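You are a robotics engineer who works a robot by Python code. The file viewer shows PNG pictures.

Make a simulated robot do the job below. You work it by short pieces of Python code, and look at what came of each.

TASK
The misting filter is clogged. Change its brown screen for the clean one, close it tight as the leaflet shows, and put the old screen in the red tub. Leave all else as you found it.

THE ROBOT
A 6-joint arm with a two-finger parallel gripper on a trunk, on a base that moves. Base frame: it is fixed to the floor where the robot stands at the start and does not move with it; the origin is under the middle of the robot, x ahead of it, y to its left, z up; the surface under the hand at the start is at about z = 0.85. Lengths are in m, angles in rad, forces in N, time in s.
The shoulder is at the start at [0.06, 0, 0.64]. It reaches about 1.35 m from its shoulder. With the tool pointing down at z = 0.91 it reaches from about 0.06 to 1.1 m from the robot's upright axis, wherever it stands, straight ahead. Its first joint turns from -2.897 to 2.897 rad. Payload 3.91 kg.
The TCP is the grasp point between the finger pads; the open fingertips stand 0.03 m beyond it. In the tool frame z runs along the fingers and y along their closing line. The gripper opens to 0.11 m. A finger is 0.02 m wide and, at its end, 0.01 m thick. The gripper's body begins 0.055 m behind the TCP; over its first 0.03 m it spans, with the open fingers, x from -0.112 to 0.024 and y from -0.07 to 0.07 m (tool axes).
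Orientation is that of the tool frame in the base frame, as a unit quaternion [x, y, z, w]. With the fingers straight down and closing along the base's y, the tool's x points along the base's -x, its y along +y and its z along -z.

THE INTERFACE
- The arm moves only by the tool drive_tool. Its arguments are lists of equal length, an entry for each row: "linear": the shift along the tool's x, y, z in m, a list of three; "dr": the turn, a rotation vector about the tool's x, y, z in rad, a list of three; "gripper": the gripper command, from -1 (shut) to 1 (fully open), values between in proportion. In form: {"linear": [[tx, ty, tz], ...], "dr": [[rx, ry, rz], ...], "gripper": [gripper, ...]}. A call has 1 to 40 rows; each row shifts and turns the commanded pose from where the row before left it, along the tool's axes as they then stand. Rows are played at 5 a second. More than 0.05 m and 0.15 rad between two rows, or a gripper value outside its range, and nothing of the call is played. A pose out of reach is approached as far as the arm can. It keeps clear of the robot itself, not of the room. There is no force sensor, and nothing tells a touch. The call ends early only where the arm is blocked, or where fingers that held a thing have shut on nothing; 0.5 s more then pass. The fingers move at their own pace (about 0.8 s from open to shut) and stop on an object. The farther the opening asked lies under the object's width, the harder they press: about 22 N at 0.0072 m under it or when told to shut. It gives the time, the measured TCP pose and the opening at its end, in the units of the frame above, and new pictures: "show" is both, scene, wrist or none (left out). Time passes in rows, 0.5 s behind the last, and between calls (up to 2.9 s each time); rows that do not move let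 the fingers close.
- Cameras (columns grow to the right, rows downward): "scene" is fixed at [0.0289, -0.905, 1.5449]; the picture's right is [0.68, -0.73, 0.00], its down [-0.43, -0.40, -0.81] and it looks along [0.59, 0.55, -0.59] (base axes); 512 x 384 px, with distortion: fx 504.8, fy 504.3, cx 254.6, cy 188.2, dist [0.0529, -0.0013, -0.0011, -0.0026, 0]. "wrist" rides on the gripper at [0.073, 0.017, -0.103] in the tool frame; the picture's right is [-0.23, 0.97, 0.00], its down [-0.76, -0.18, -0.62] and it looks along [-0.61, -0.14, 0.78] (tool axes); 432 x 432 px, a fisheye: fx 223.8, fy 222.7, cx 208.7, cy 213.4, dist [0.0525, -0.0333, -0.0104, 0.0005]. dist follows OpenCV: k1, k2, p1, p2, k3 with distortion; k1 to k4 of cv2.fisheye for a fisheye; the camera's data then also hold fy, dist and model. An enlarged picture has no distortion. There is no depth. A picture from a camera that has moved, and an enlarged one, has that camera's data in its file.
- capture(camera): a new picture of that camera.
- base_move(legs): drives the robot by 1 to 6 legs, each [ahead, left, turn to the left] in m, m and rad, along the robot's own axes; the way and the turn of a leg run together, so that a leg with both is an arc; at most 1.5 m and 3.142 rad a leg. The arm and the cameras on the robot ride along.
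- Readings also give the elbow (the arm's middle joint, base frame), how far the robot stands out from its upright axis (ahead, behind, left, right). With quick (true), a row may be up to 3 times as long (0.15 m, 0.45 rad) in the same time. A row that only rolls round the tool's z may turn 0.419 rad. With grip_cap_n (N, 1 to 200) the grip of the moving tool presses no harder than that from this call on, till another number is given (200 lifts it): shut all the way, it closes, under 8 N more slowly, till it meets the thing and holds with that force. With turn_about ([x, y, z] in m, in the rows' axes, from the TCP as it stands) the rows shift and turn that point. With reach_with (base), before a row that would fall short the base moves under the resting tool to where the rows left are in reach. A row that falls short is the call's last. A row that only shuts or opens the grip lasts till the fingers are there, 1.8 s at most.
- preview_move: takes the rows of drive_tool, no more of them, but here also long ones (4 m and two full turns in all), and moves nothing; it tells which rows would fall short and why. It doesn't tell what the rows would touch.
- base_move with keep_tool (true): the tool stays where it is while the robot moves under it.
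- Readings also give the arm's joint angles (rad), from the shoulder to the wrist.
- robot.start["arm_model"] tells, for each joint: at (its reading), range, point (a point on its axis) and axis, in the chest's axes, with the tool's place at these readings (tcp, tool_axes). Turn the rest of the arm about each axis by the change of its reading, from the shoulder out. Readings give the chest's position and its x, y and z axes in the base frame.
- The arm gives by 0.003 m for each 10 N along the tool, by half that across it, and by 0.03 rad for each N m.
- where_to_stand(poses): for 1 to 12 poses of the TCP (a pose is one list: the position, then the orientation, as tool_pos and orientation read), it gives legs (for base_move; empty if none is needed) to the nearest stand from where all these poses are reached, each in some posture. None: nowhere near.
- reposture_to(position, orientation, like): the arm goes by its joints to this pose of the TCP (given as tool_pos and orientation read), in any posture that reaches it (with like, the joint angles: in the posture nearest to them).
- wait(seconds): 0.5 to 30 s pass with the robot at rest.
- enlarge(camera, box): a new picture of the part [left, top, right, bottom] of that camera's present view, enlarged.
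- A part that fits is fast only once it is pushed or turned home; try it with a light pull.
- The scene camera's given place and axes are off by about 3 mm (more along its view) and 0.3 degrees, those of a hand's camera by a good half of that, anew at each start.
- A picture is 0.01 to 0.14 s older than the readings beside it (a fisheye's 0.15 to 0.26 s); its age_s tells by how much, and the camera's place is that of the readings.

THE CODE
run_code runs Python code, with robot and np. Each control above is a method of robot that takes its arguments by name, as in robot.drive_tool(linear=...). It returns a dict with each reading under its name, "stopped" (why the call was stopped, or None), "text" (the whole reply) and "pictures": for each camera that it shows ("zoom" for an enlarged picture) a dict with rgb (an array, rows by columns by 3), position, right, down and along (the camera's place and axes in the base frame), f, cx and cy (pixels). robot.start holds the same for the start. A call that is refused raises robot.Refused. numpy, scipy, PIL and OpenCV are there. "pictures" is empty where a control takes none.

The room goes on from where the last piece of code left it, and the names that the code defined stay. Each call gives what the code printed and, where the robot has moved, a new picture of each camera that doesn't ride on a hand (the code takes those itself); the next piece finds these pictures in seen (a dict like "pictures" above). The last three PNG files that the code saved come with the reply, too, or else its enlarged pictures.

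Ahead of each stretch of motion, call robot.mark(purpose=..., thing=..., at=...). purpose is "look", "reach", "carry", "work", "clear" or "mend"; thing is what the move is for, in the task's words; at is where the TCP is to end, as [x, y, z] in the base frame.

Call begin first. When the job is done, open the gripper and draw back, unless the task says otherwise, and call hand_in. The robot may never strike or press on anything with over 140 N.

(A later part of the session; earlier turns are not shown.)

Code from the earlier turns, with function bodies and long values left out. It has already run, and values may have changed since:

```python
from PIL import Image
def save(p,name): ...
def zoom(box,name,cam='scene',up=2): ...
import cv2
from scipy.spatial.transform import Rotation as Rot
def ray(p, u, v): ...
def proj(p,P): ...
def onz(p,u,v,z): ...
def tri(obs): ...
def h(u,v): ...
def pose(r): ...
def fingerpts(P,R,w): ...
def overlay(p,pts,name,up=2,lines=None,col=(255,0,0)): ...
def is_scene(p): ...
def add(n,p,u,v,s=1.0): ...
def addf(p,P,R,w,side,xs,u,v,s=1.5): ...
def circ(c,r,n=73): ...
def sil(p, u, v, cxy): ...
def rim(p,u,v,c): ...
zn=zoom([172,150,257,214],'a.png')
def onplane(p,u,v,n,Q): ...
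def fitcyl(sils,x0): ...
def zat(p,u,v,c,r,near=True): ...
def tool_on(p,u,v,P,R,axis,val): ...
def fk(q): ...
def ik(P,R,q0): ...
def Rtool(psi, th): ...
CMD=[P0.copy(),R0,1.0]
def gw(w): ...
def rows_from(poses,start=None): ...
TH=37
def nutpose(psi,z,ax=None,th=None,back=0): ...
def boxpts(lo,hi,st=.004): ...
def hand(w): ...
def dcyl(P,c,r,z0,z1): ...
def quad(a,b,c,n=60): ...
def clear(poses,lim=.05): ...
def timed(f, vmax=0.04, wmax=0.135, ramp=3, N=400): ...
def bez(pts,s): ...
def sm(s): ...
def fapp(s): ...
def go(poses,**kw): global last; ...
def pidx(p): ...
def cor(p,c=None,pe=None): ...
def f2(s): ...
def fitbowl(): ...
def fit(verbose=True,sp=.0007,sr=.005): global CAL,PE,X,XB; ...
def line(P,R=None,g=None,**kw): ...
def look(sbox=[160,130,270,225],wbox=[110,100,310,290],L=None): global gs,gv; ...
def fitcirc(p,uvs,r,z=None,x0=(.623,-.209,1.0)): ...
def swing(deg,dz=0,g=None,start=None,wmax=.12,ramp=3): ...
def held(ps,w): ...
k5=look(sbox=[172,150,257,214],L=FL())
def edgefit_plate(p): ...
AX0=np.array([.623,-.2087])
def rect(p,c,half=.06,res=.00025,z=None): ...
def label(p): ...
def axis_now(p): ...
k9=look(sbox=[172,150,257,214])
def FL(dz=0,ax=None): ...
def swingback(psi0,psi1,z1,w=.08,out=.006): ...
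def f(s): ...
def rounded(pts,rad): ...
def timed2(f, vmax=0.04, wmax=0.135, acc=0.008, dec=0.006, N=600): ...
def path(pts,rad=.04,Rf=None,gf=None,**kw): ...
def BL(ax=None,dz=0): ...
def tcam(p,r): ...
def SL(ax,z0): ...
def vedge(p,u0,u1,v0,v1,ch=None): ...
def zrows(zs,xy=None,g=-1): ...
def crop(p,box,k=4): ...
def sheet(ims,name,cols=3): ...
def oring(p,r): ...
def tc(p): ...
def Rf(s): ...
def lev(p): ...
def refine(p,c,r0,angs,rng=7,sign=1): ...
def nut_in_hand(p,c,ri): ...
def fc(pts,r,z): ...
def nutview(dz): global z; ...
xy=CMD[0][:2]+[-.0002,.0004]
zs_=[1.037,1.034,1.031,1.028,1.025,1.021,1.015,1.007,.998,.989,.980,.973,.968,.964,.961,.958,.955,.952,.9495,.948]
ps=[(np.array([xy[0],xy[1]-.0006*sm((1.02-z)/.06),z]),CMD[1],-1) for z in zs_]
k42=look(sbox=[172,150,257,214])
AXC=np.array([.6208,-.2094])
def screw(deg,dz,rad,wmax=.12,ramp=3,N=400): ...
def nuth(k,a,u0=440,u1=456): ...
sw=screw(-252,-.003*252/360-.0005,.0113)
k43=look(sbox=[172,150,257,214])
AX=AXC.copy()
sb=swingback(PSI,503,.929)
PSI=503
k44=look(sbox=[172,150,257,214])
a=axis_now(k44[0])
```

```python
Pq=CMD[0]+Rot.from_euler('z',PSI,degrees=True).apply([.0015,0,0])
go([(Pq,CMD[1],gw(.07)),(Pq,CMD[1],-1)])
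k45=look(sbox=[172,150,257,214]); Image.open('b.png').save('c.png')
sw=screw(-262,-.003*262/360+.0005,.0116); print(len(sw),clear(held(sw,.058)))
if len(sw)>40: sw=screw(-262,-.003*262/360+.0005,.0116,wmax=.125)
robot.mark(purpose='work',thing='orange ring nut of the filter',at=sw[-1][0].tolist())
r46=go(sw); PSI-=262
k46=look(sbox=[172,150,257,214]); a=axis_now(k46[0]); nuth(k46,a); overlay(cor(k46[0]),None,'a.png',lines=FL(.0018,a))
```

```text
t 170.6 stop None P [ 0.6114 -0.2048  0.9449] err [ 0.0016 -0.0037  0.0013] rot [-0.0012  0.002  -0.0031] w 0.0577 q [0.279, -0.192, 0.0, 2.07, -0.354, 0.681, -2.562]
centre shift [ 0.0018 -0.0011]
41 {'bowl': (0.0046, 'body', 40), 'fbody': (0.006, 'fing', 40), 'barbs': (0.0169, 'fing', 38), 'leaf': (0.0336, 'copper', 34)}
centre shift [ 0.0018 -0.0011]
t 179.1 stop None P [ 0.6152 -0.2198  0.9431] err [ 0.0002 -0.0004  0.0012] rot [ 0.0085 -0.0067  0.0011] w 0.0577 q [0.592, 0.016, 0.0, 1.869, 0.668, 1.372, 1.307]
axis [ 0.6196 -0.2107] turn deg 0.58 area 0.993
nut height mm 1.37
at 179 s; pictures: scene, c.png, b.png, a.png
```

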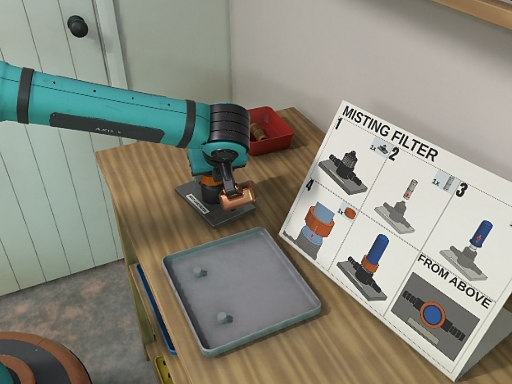

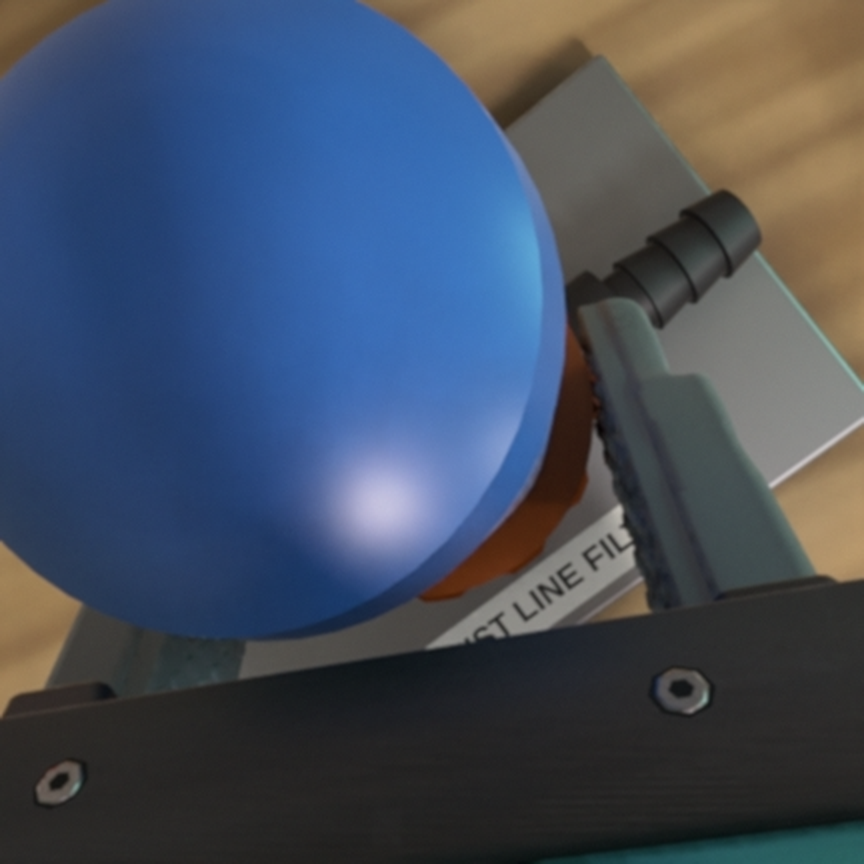

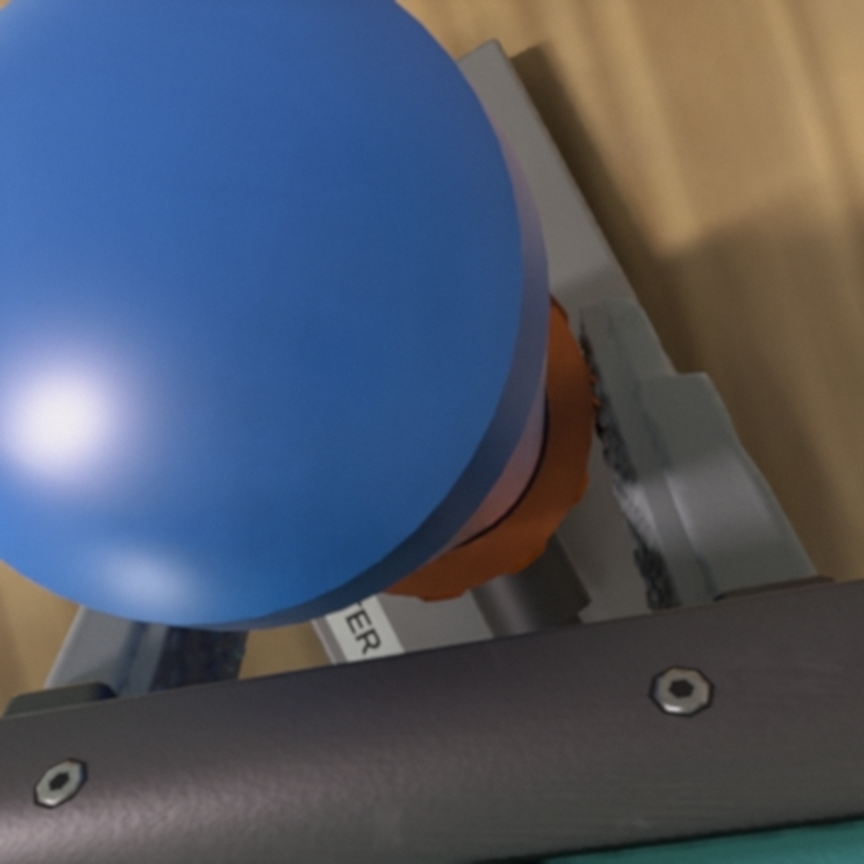

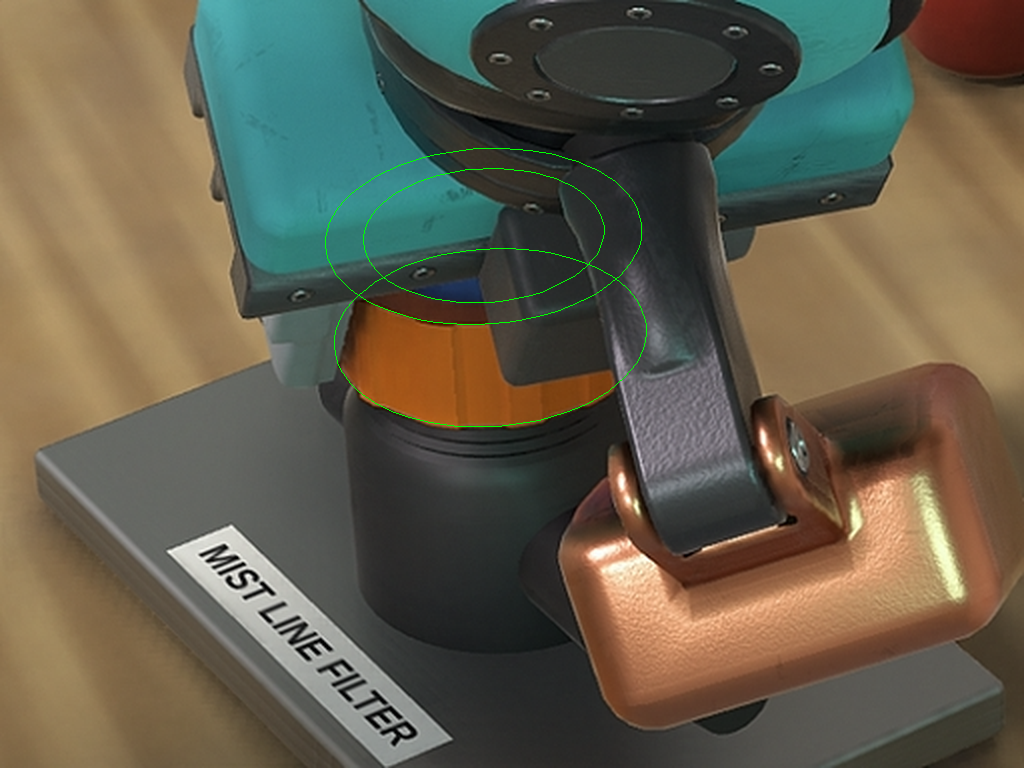

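```python
AXC=np.array([.6202,-.2094]); AX=AXC+[-.0005,.0008]
robot.mark(purpose='reach',thing='orange ring nut of the filter',at=nutpose(485,.9258)[0].tolist())
go([(CMD[0]+[0,0,.0005],CMD[1],gw(.08))])
sb=swingback(PSI,485,.9258); print(len(sb),clear(sb))
r47=go(sb); PSI=485
k47=look(sbox=[172,150,257,214]); a=axis_now(k47[0]); overlay(cor(k47[0]),None,'a.png',lines=FL(.0017,a))
```

```text
t 180.4 stop None P [ 0.6137 -0.2226  0.9429] err [-0.0013 -0.0032  0.0005] rot [-0.0001  0.0029  0.0022] w 0.0796 q [0.592, 0.017, 0.0, 1.864, 0.66, 1.374, 1.314]
31 {'bowl': (0.0049, 'body', 0), 'fbody': (0.0127, 'fing', 0), 'barbs': (0.0154, 'fing', 30), 'leaf': (0.0322, 'copper', 7)}
t 187.7 stop None P [ 0.6126 -0.2006  0.9406] err [-0.0001 -0.002   0.0002] rot [ 0.0025  0.0038 -0.0047] w 0.0796 q [0.202, -0.152, 0.0, 2.039, -0.585, 0.85, -2.077]
axis [ 0.6193 -0.2122] turn deg 0.62 area 0.974
at 188 s; pictures: scene, b.png, a.png
```

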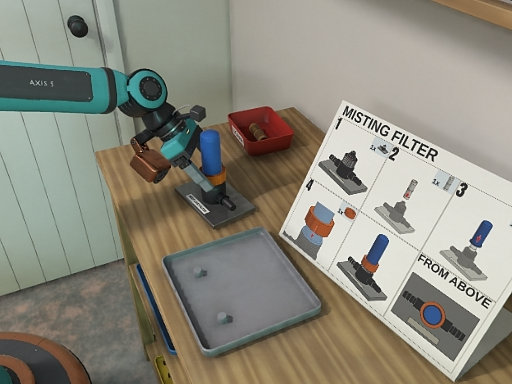

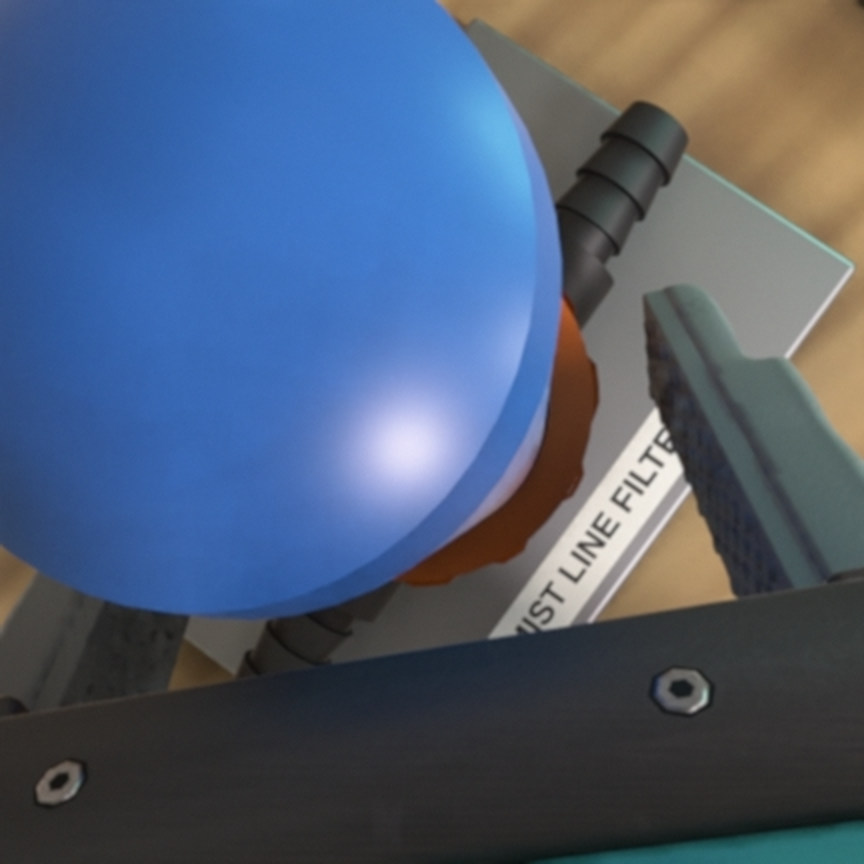

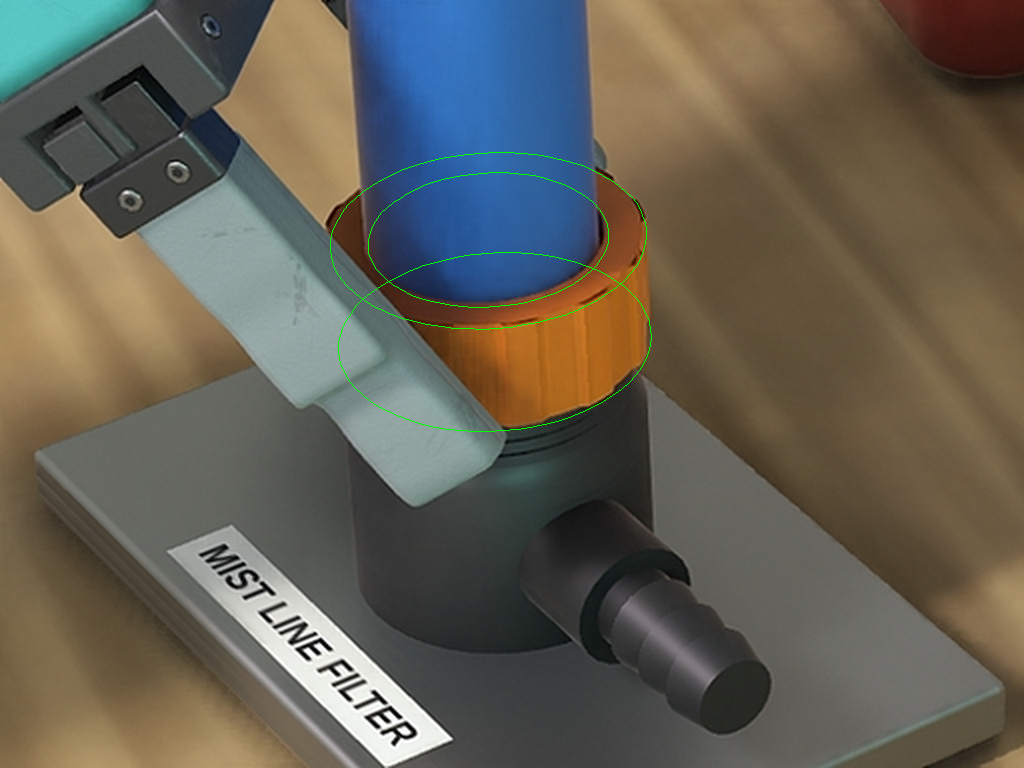

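```python
AXC=np.array([.6203,-.2098])
go([(CMD[0],CMD[1],-1)])
k48=look(sbox=[172,150,257,214]); Image.open('b.png').save('c.png')
sw=screw(-195,-.003*195/360,.013); print(len(sw),clear(held(sw,.058)))
robot.mark(purpose='work',thing='orange ring nut of the filter',at=sw[-1][0].tolist())
r49=go(sw); PSI-=195
k49=look(sbox=[172,150,257,214]); a=axis_now(k49[0]); nuth(k49,a,490,506); overlay(cor(k49[0]),None,'a.png',lines=FL(0,a))
```

```text
t 188.8 stop None P [ 0.6122 -0.2011  0.9403] err [-0.0005 -0.0025 -0.0001] rot [ 0.0031  0.0064 -0.0024] w 0.0573 q [0.204, -0.152, 0.0, 2.039, -0.583, 0.85, -2.08]
centre shift [ 0.0003 -0.0005]
31 {'bowl': (0.0048, 'body', 5), 'fbody': (0.003, 'fing', 26), 'barbs': (0.0138, 'fing', 30), 'leaf': (0.031, 'copper', 27)}
t 195.5 stop None P [ 0.6231 -0.2236  0.9387] err [-0.0015 -0.0015 -0.    ] rot [0.0109 0.0002 0.0012] w 0.0573 q [0.513, 0.183, 0.0, 1.674, 0.419, 1.791, 0.688]
axis [ 0.6189 -0.2109] turn deg 0.29 area 1.002
nut height mm 0.12
at 195 s; pictures: scene, c.png, b.png, a.png
```

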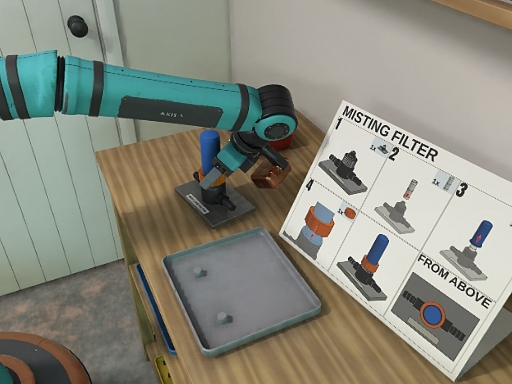

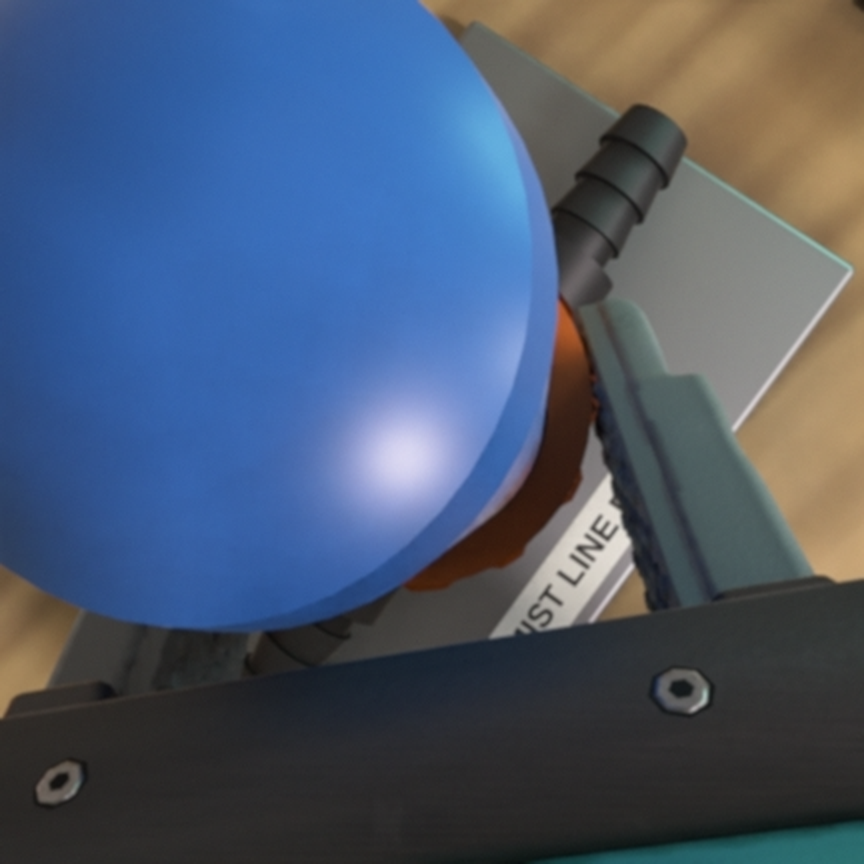

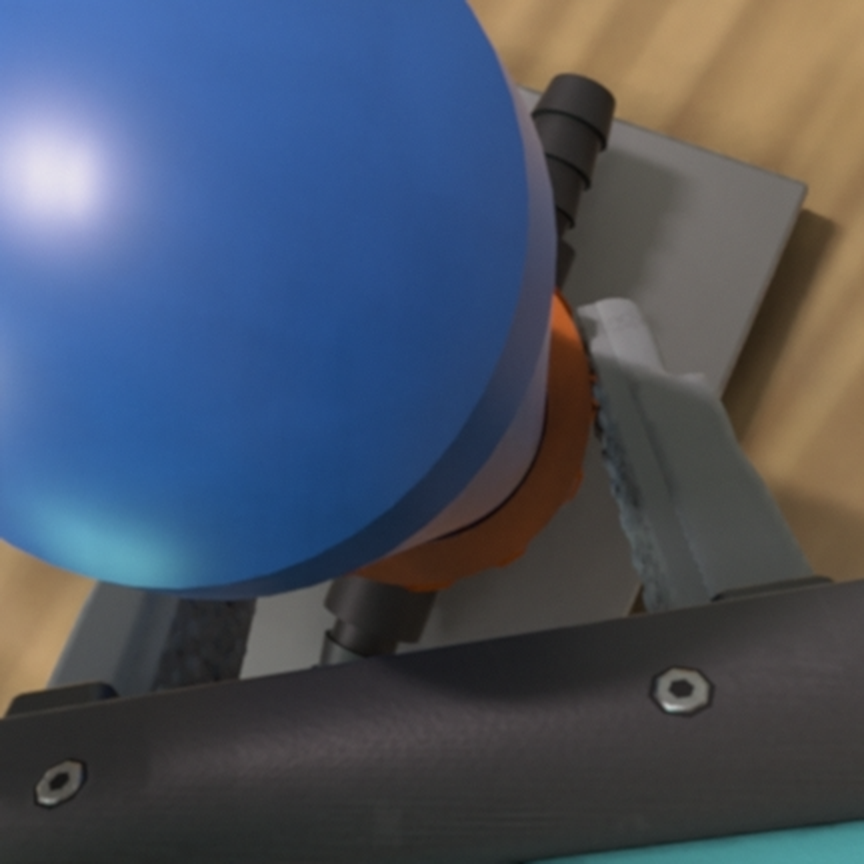

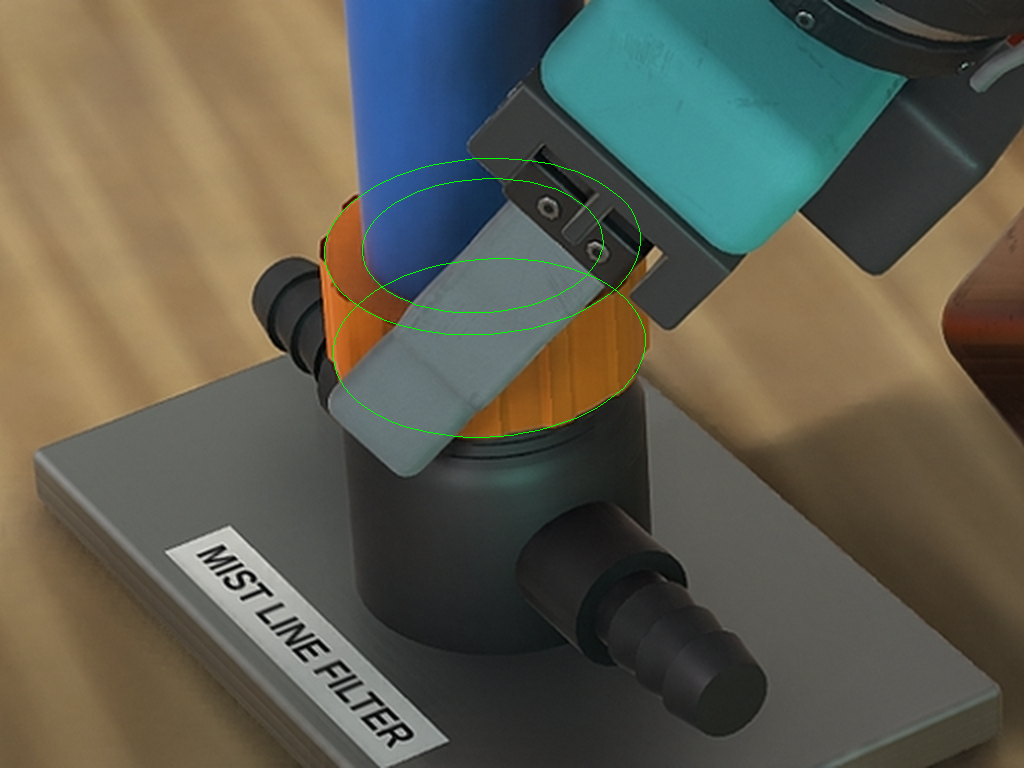

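```python
def tighten(deg):
    global PSI,AX
    AX=AXC.copy(); sw=swing(-deg,0,g=-1,wmax=.05,ramp=2)
    robot.mark(purpose='work',thing='orange ring nut of the filter',at=sw[-1][0].tolist())
    r=go(sw); PSI-=deg
    k=look(sbox=[172,150,257,214]); a=axis_now(k[0]); nuth(k,a,490,506); overlay(cor(k[0]),None,'a.png',lines=FL(0,a)); return r,k
r50,k50=tighten(18)
sheet([crop(k[1],[400,280,640,620],3) for k in (k49,k50)],'c.png',2)
```

```text
t 197.5 stop None P [ 0.618  -0.2244  0.9385] err [-0.0026 -0.0016 -0.0002] rot [ 0.0139 -0.0016  0.0062] w 0.0573 q [0.557, 0.133, 0.0, 1.738, 0.534, 1.663, 0.915]
axis [ 0.619  -0.2108] turn deg 0.32 area 0.992
nut height mm 0.23
at 198 s; pictures: scene, b.png, a.png, c.png
```

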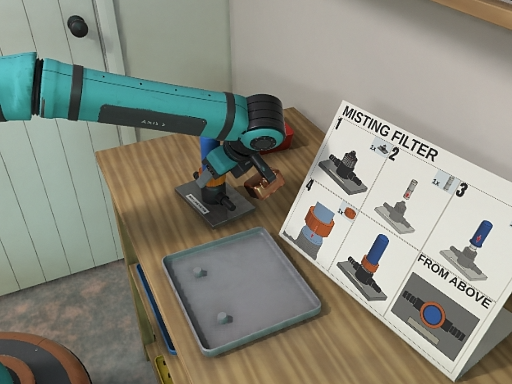

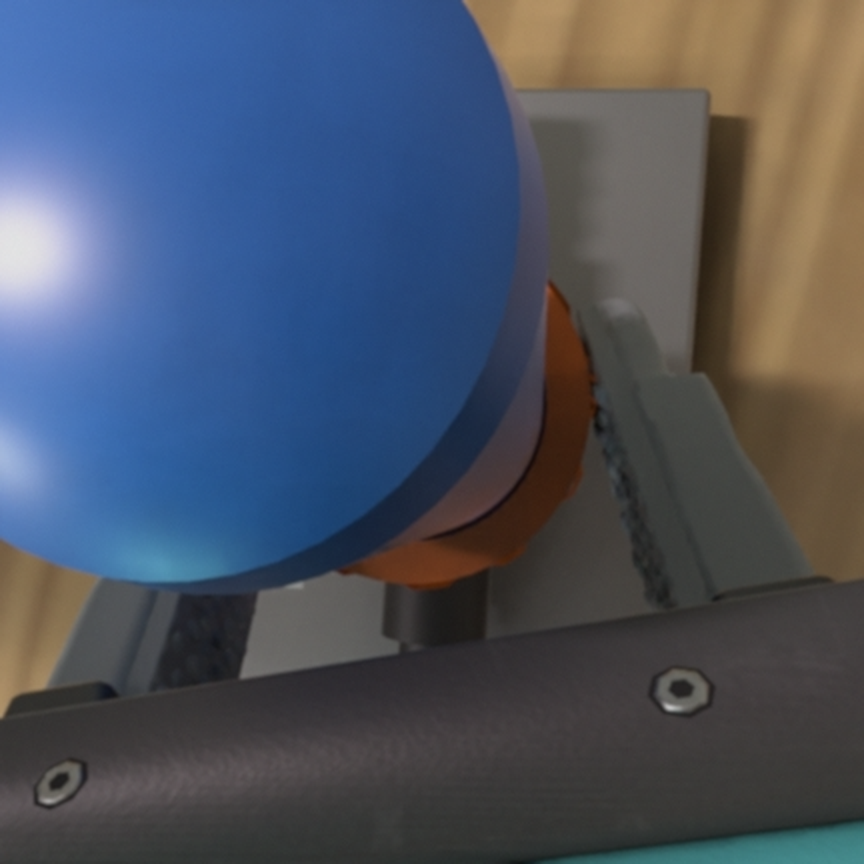

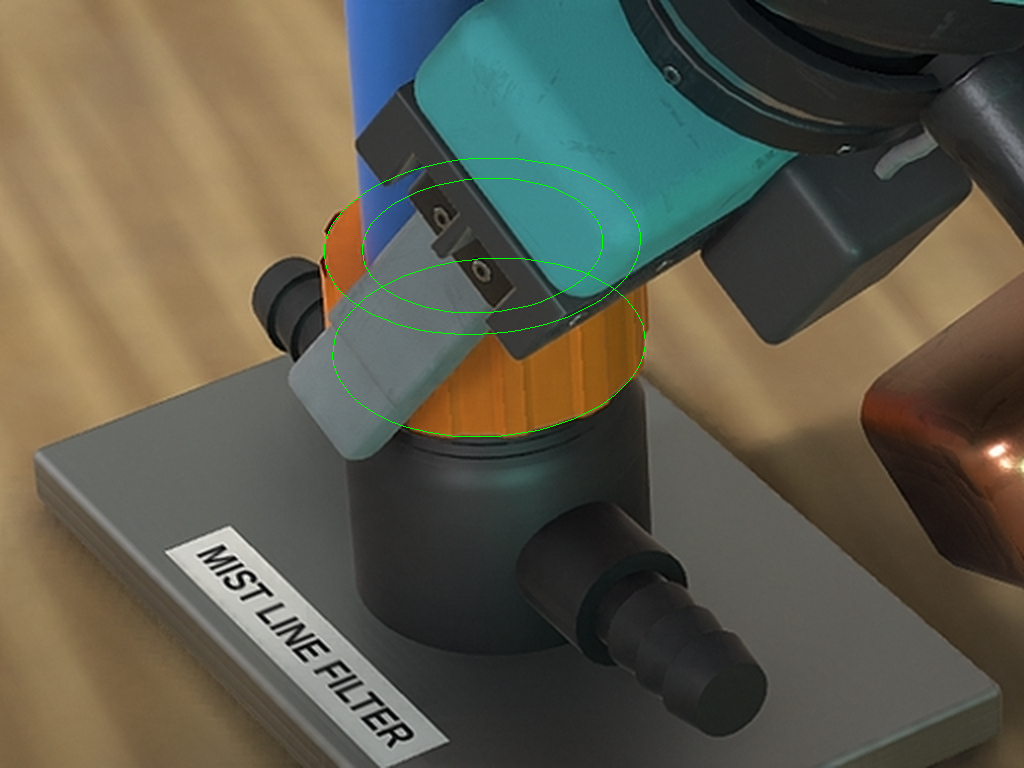

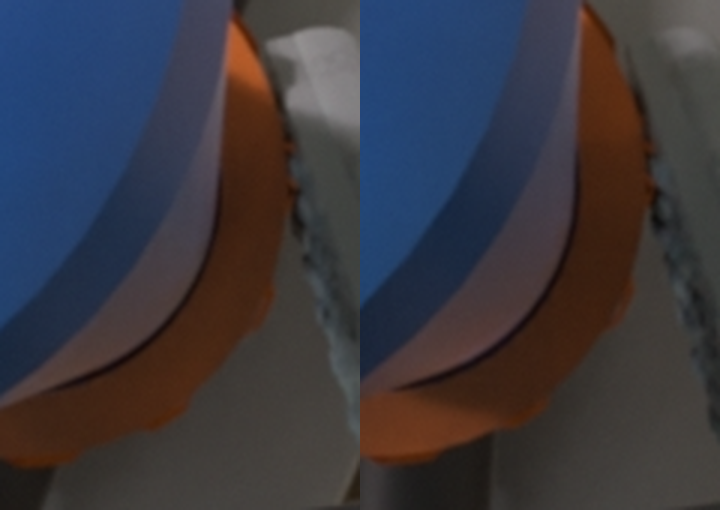

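```python
r51,k51=tighten(18)
sheet([crop(k[1],[400,280,640,620],3) for k in (k49,k50,k51)],'c.png',3)
```

```text
t 199.6 stop None P [ 0.6151 -0.2256  0.938 ] err [-0.0014 -0.0034 -0.0007] rot [0.0039 0.0052 0.0165] w 0.0576 q [0.585, 0.075, 0.0, 1.806, 0.611, 1.511, 1.134]
axis [ 0.6199 -0.2109] turn deg -1.13 area 0.994
nut height mm -0.21
at 200 s; pictures: scene, b.png, a.png, c.png
```

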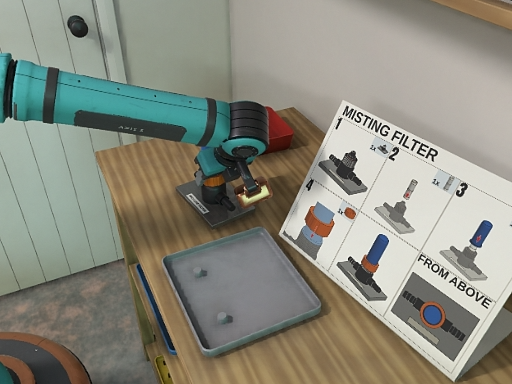

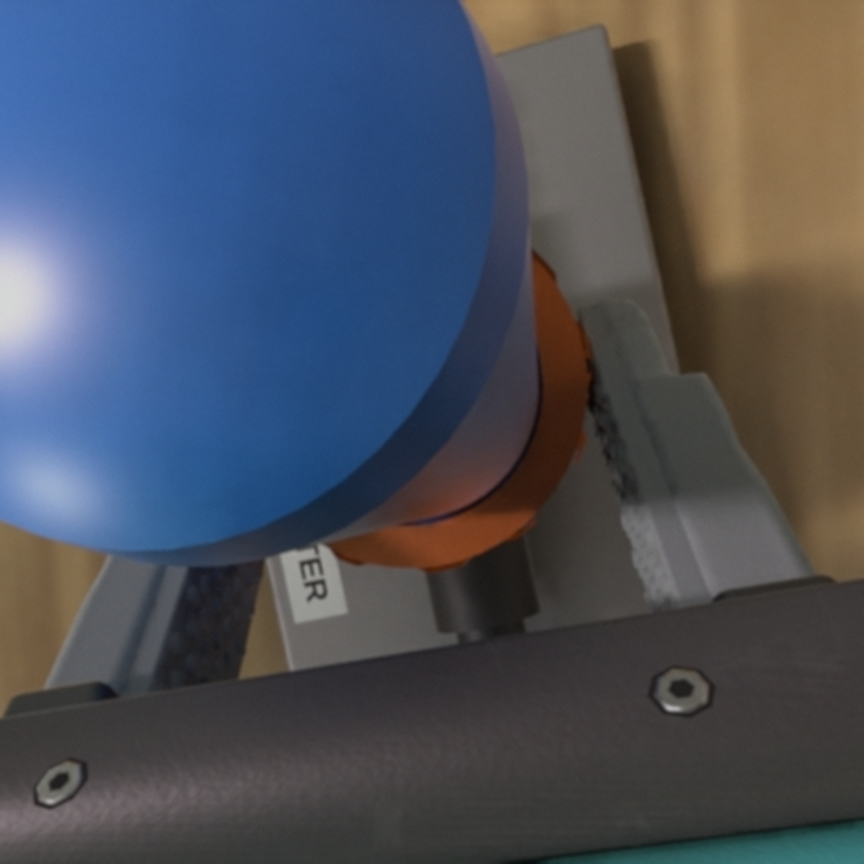

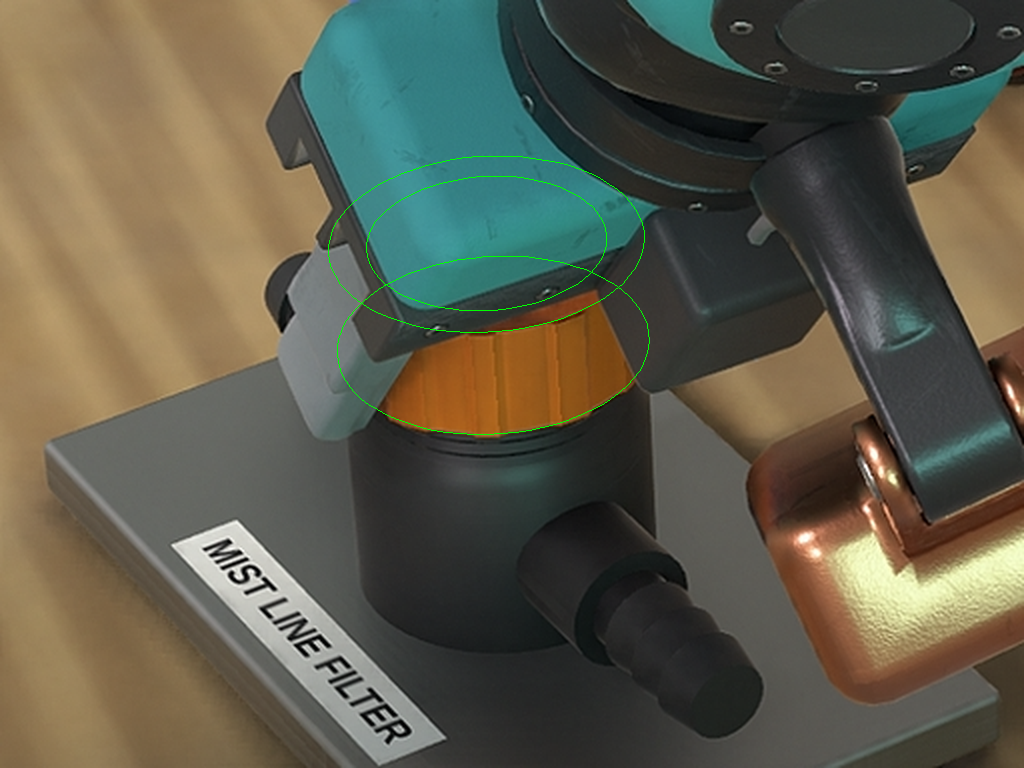

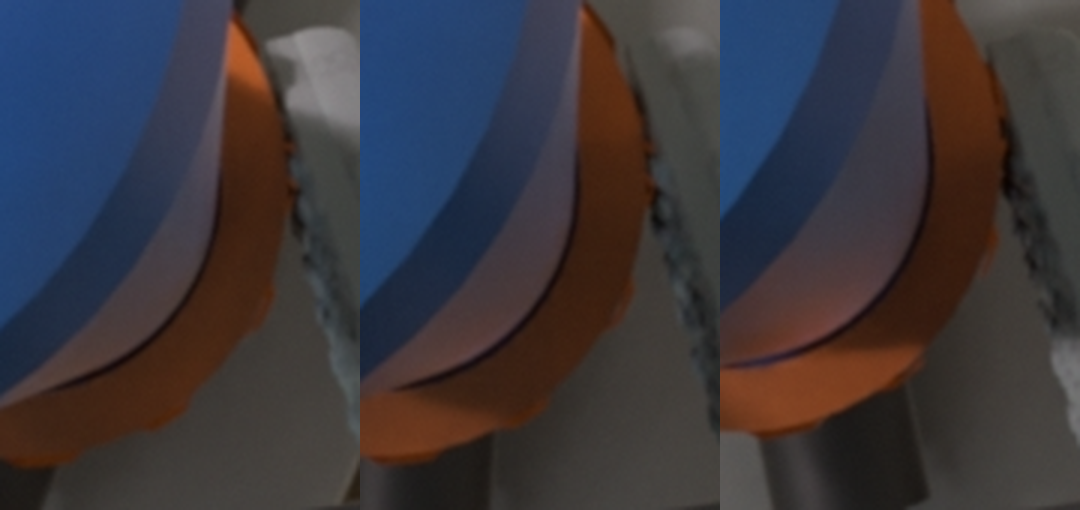

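```python
r52,k52=tighten(5)
def ribs(k,a):
    t=np.radians(np.arange(205,256,.25)); im=k[0]['rgb'].astype(np.float32).mean(2); pr=0
    for z in np.arange(.915,.927,.001):
        uv=proj(cor(k[0]),np.stack([a[0]+.0288*np.cos(t),a[1]+.0288*np.sin(t),0*t+z],1)).astype(np.float32)
        pr=pr+cv2.remap(im,uv[None,:,0].copy(),uv[None,:,1].copy(),cv2.INTER_CUBIC)[0]
    from scipy.ndimage import gaussian_filter1d as gf
    from scipy.signal import find_peaks
    d=gf(pr,8)-gf(pr,1.5); i,_=find_peaks(d,height=d.max()*.4); return np.degrees(t[i])
for k in (k50,k51,k52): a=axis_now(k[0]); print(ribs(k,a))
sheet([crop(k[0],[380,280,640,470],3) for k in (k50,k51,k52)],'c.png',3)
```

```text
t 200.8 stop None P [ 0.6148 -0.2275  0.9385] err [-0.0007 -0.0056 -0.0002] rot [0.0048 0.004  0.0251] w 0.0579 q [0.59, 0.056, 0.0, 1.827, 0.628, 1.47, 1.189]
axis [ 0.62   -0.2108] turn deg -2.04 area 0.993
nut height mm -0.15
axis [ 0.619  -0.2108] turn deg 0.32 area 0.992
[233.5  241.25]
axis [ 0.6199 -0.2109] turn deg -1.13 area 0.994
[229.75 247.   252.75]
axis [ 0.62   -0.2108] turn deg -2.04 area 0.993
[228.25 245.75 251.25]
at 201 s; pictures: scene, b.png, a.png, c.png
```

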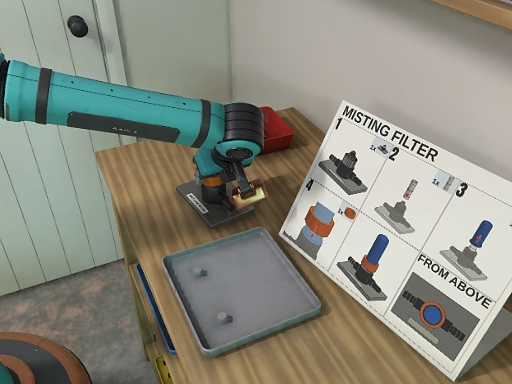

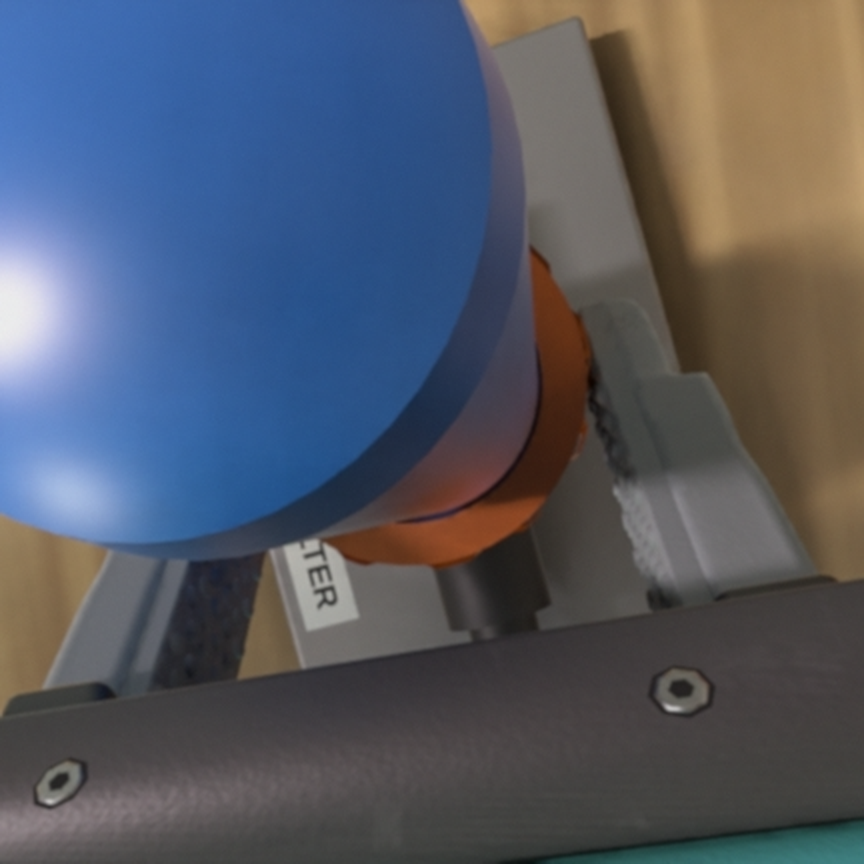

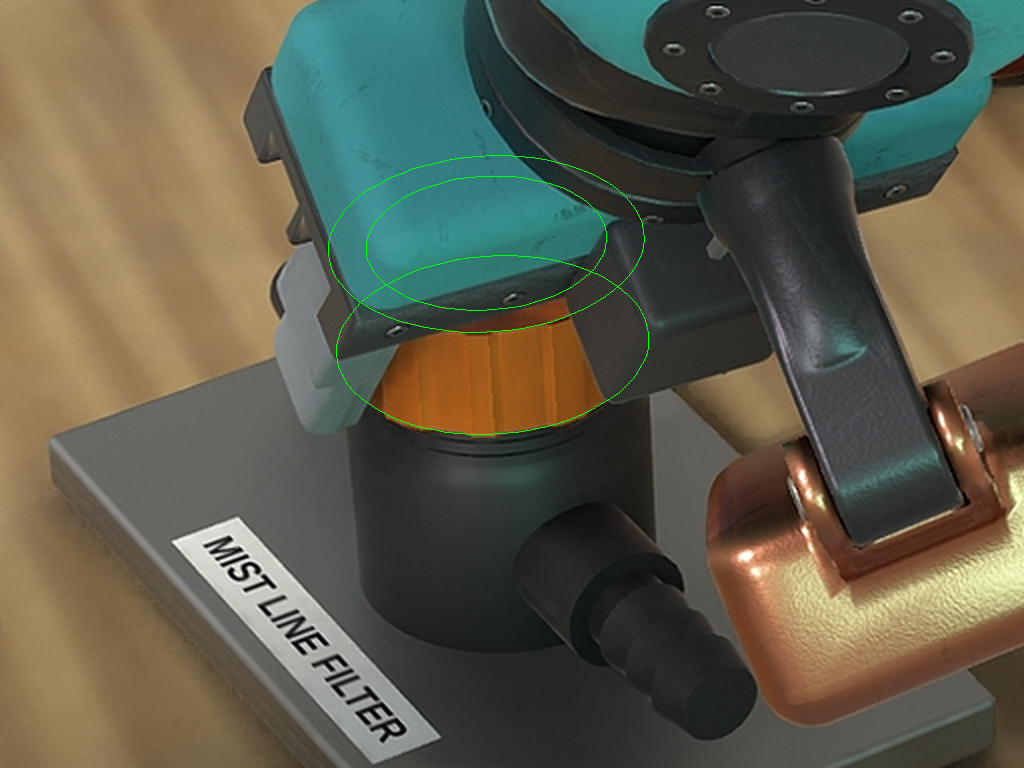

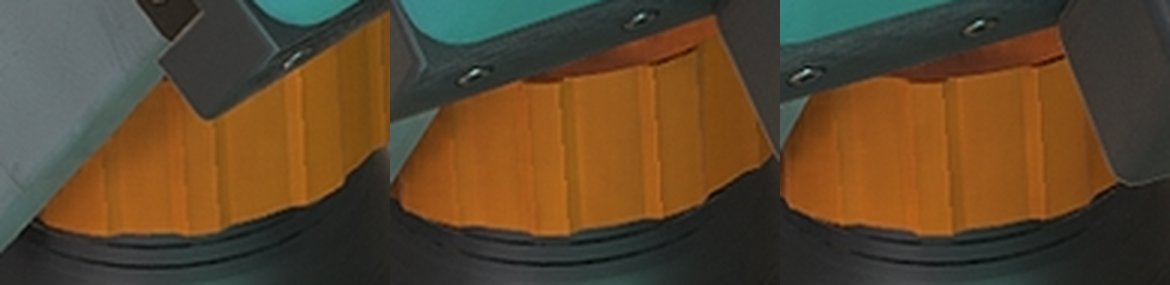

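```python
AX=np.array([.620,-.2108]); Ra=CMD[1]
Pend=np.array([.585,-.30,1.19])
robot.mark(purpose='clear',thing='orange ring nut of the filter',at=Pend.tolist())
go([(CMD[0]+[-.0005,-.003,0],Ra,gw(.09))])
ps=path([CMD[0]-Ra.apply([0,0,.13]),Pend],rad=[.06],Rf=lambda s:Rtool(PSI,TH*(1-sm((s-.3)/.7))),gf=lambda s:gw(.09+.02*sm(s/.5)))
c=clear(ps); print(len(ps),c,robot.preview_move(**rows_from(ps))['text'])
if min(v[0] for v in c.values())>.003:
    r53=go(ps)
    ze=zoom([172,150,257,214],'a.png'); a=axis_now(ze); nuth((ze,),a,490,506); nuth((zn,),AX0,490,506); nuth((ze,),a); nuth((zn,),AX0)
    sheet([crop(p,[240,100,800,740],2) for p in (zn,ze)],'a.png',2)
    zoom([160,95,310,235],'b.png')
```

```text
t 202.2 stop None P [ 0.6156 -0.2271  0.9399] err [ 0.0006 -0.0022  0.0012] rot [ 0.0066  0.0037 -0.0023] w 0.09 q [0.593, 0.052, 0.0, 1.831, 0.634, 1.457, 1.208]
14 {'bowl': (0.0107, 'body', 0), 'fbody': (0.0185, 'fing', 0), 'barbs': (0.0174, 'fing', 0)} every row is in reach
t 205.5 stop None P [ 0.5846 -0.3048  1.19  ] err [-0.0004 -0.0048  0.    ] rot [ 0.0038  0.005  -0.0017] w 0.1099 q [0.525, 0.059, 0.0, 1.285, 0.0, 1.803, 1.412]
axis [ 0.6198 -0.211 ] turn deg -2.23 area 1.014
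nut height mm 0.15
nut height mm 0.34
nut height mm 0.42
nut height mm -0.35
at 205 s; pictures: scene, a.png, b.png
```

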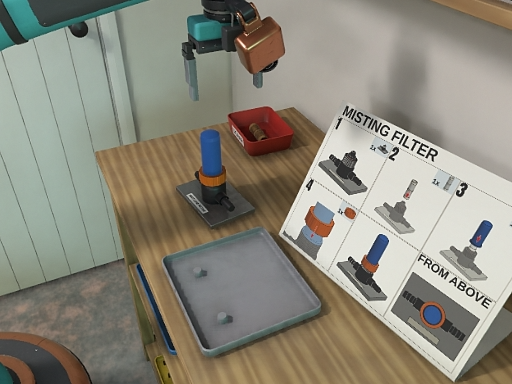

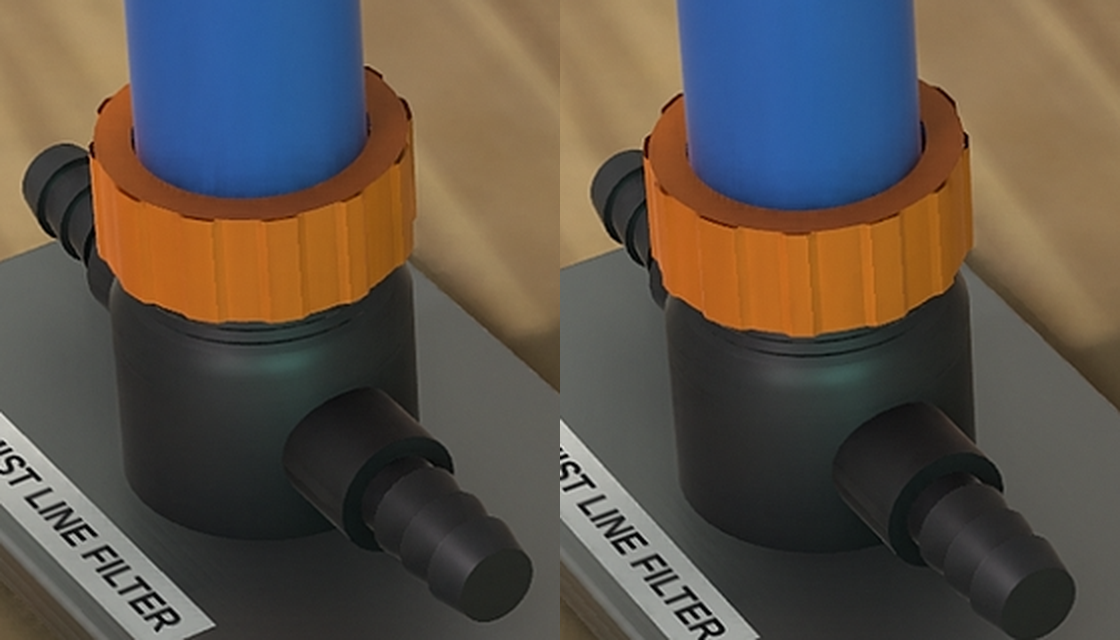

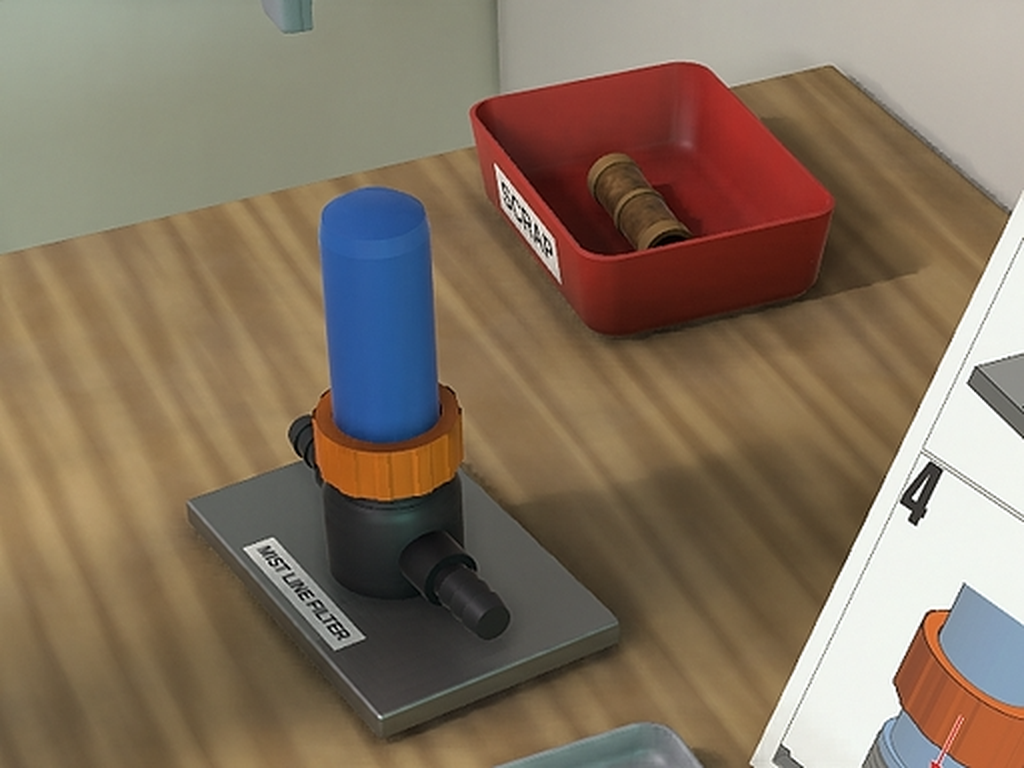

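Request:
hand_in()

```text
Handed in.
```

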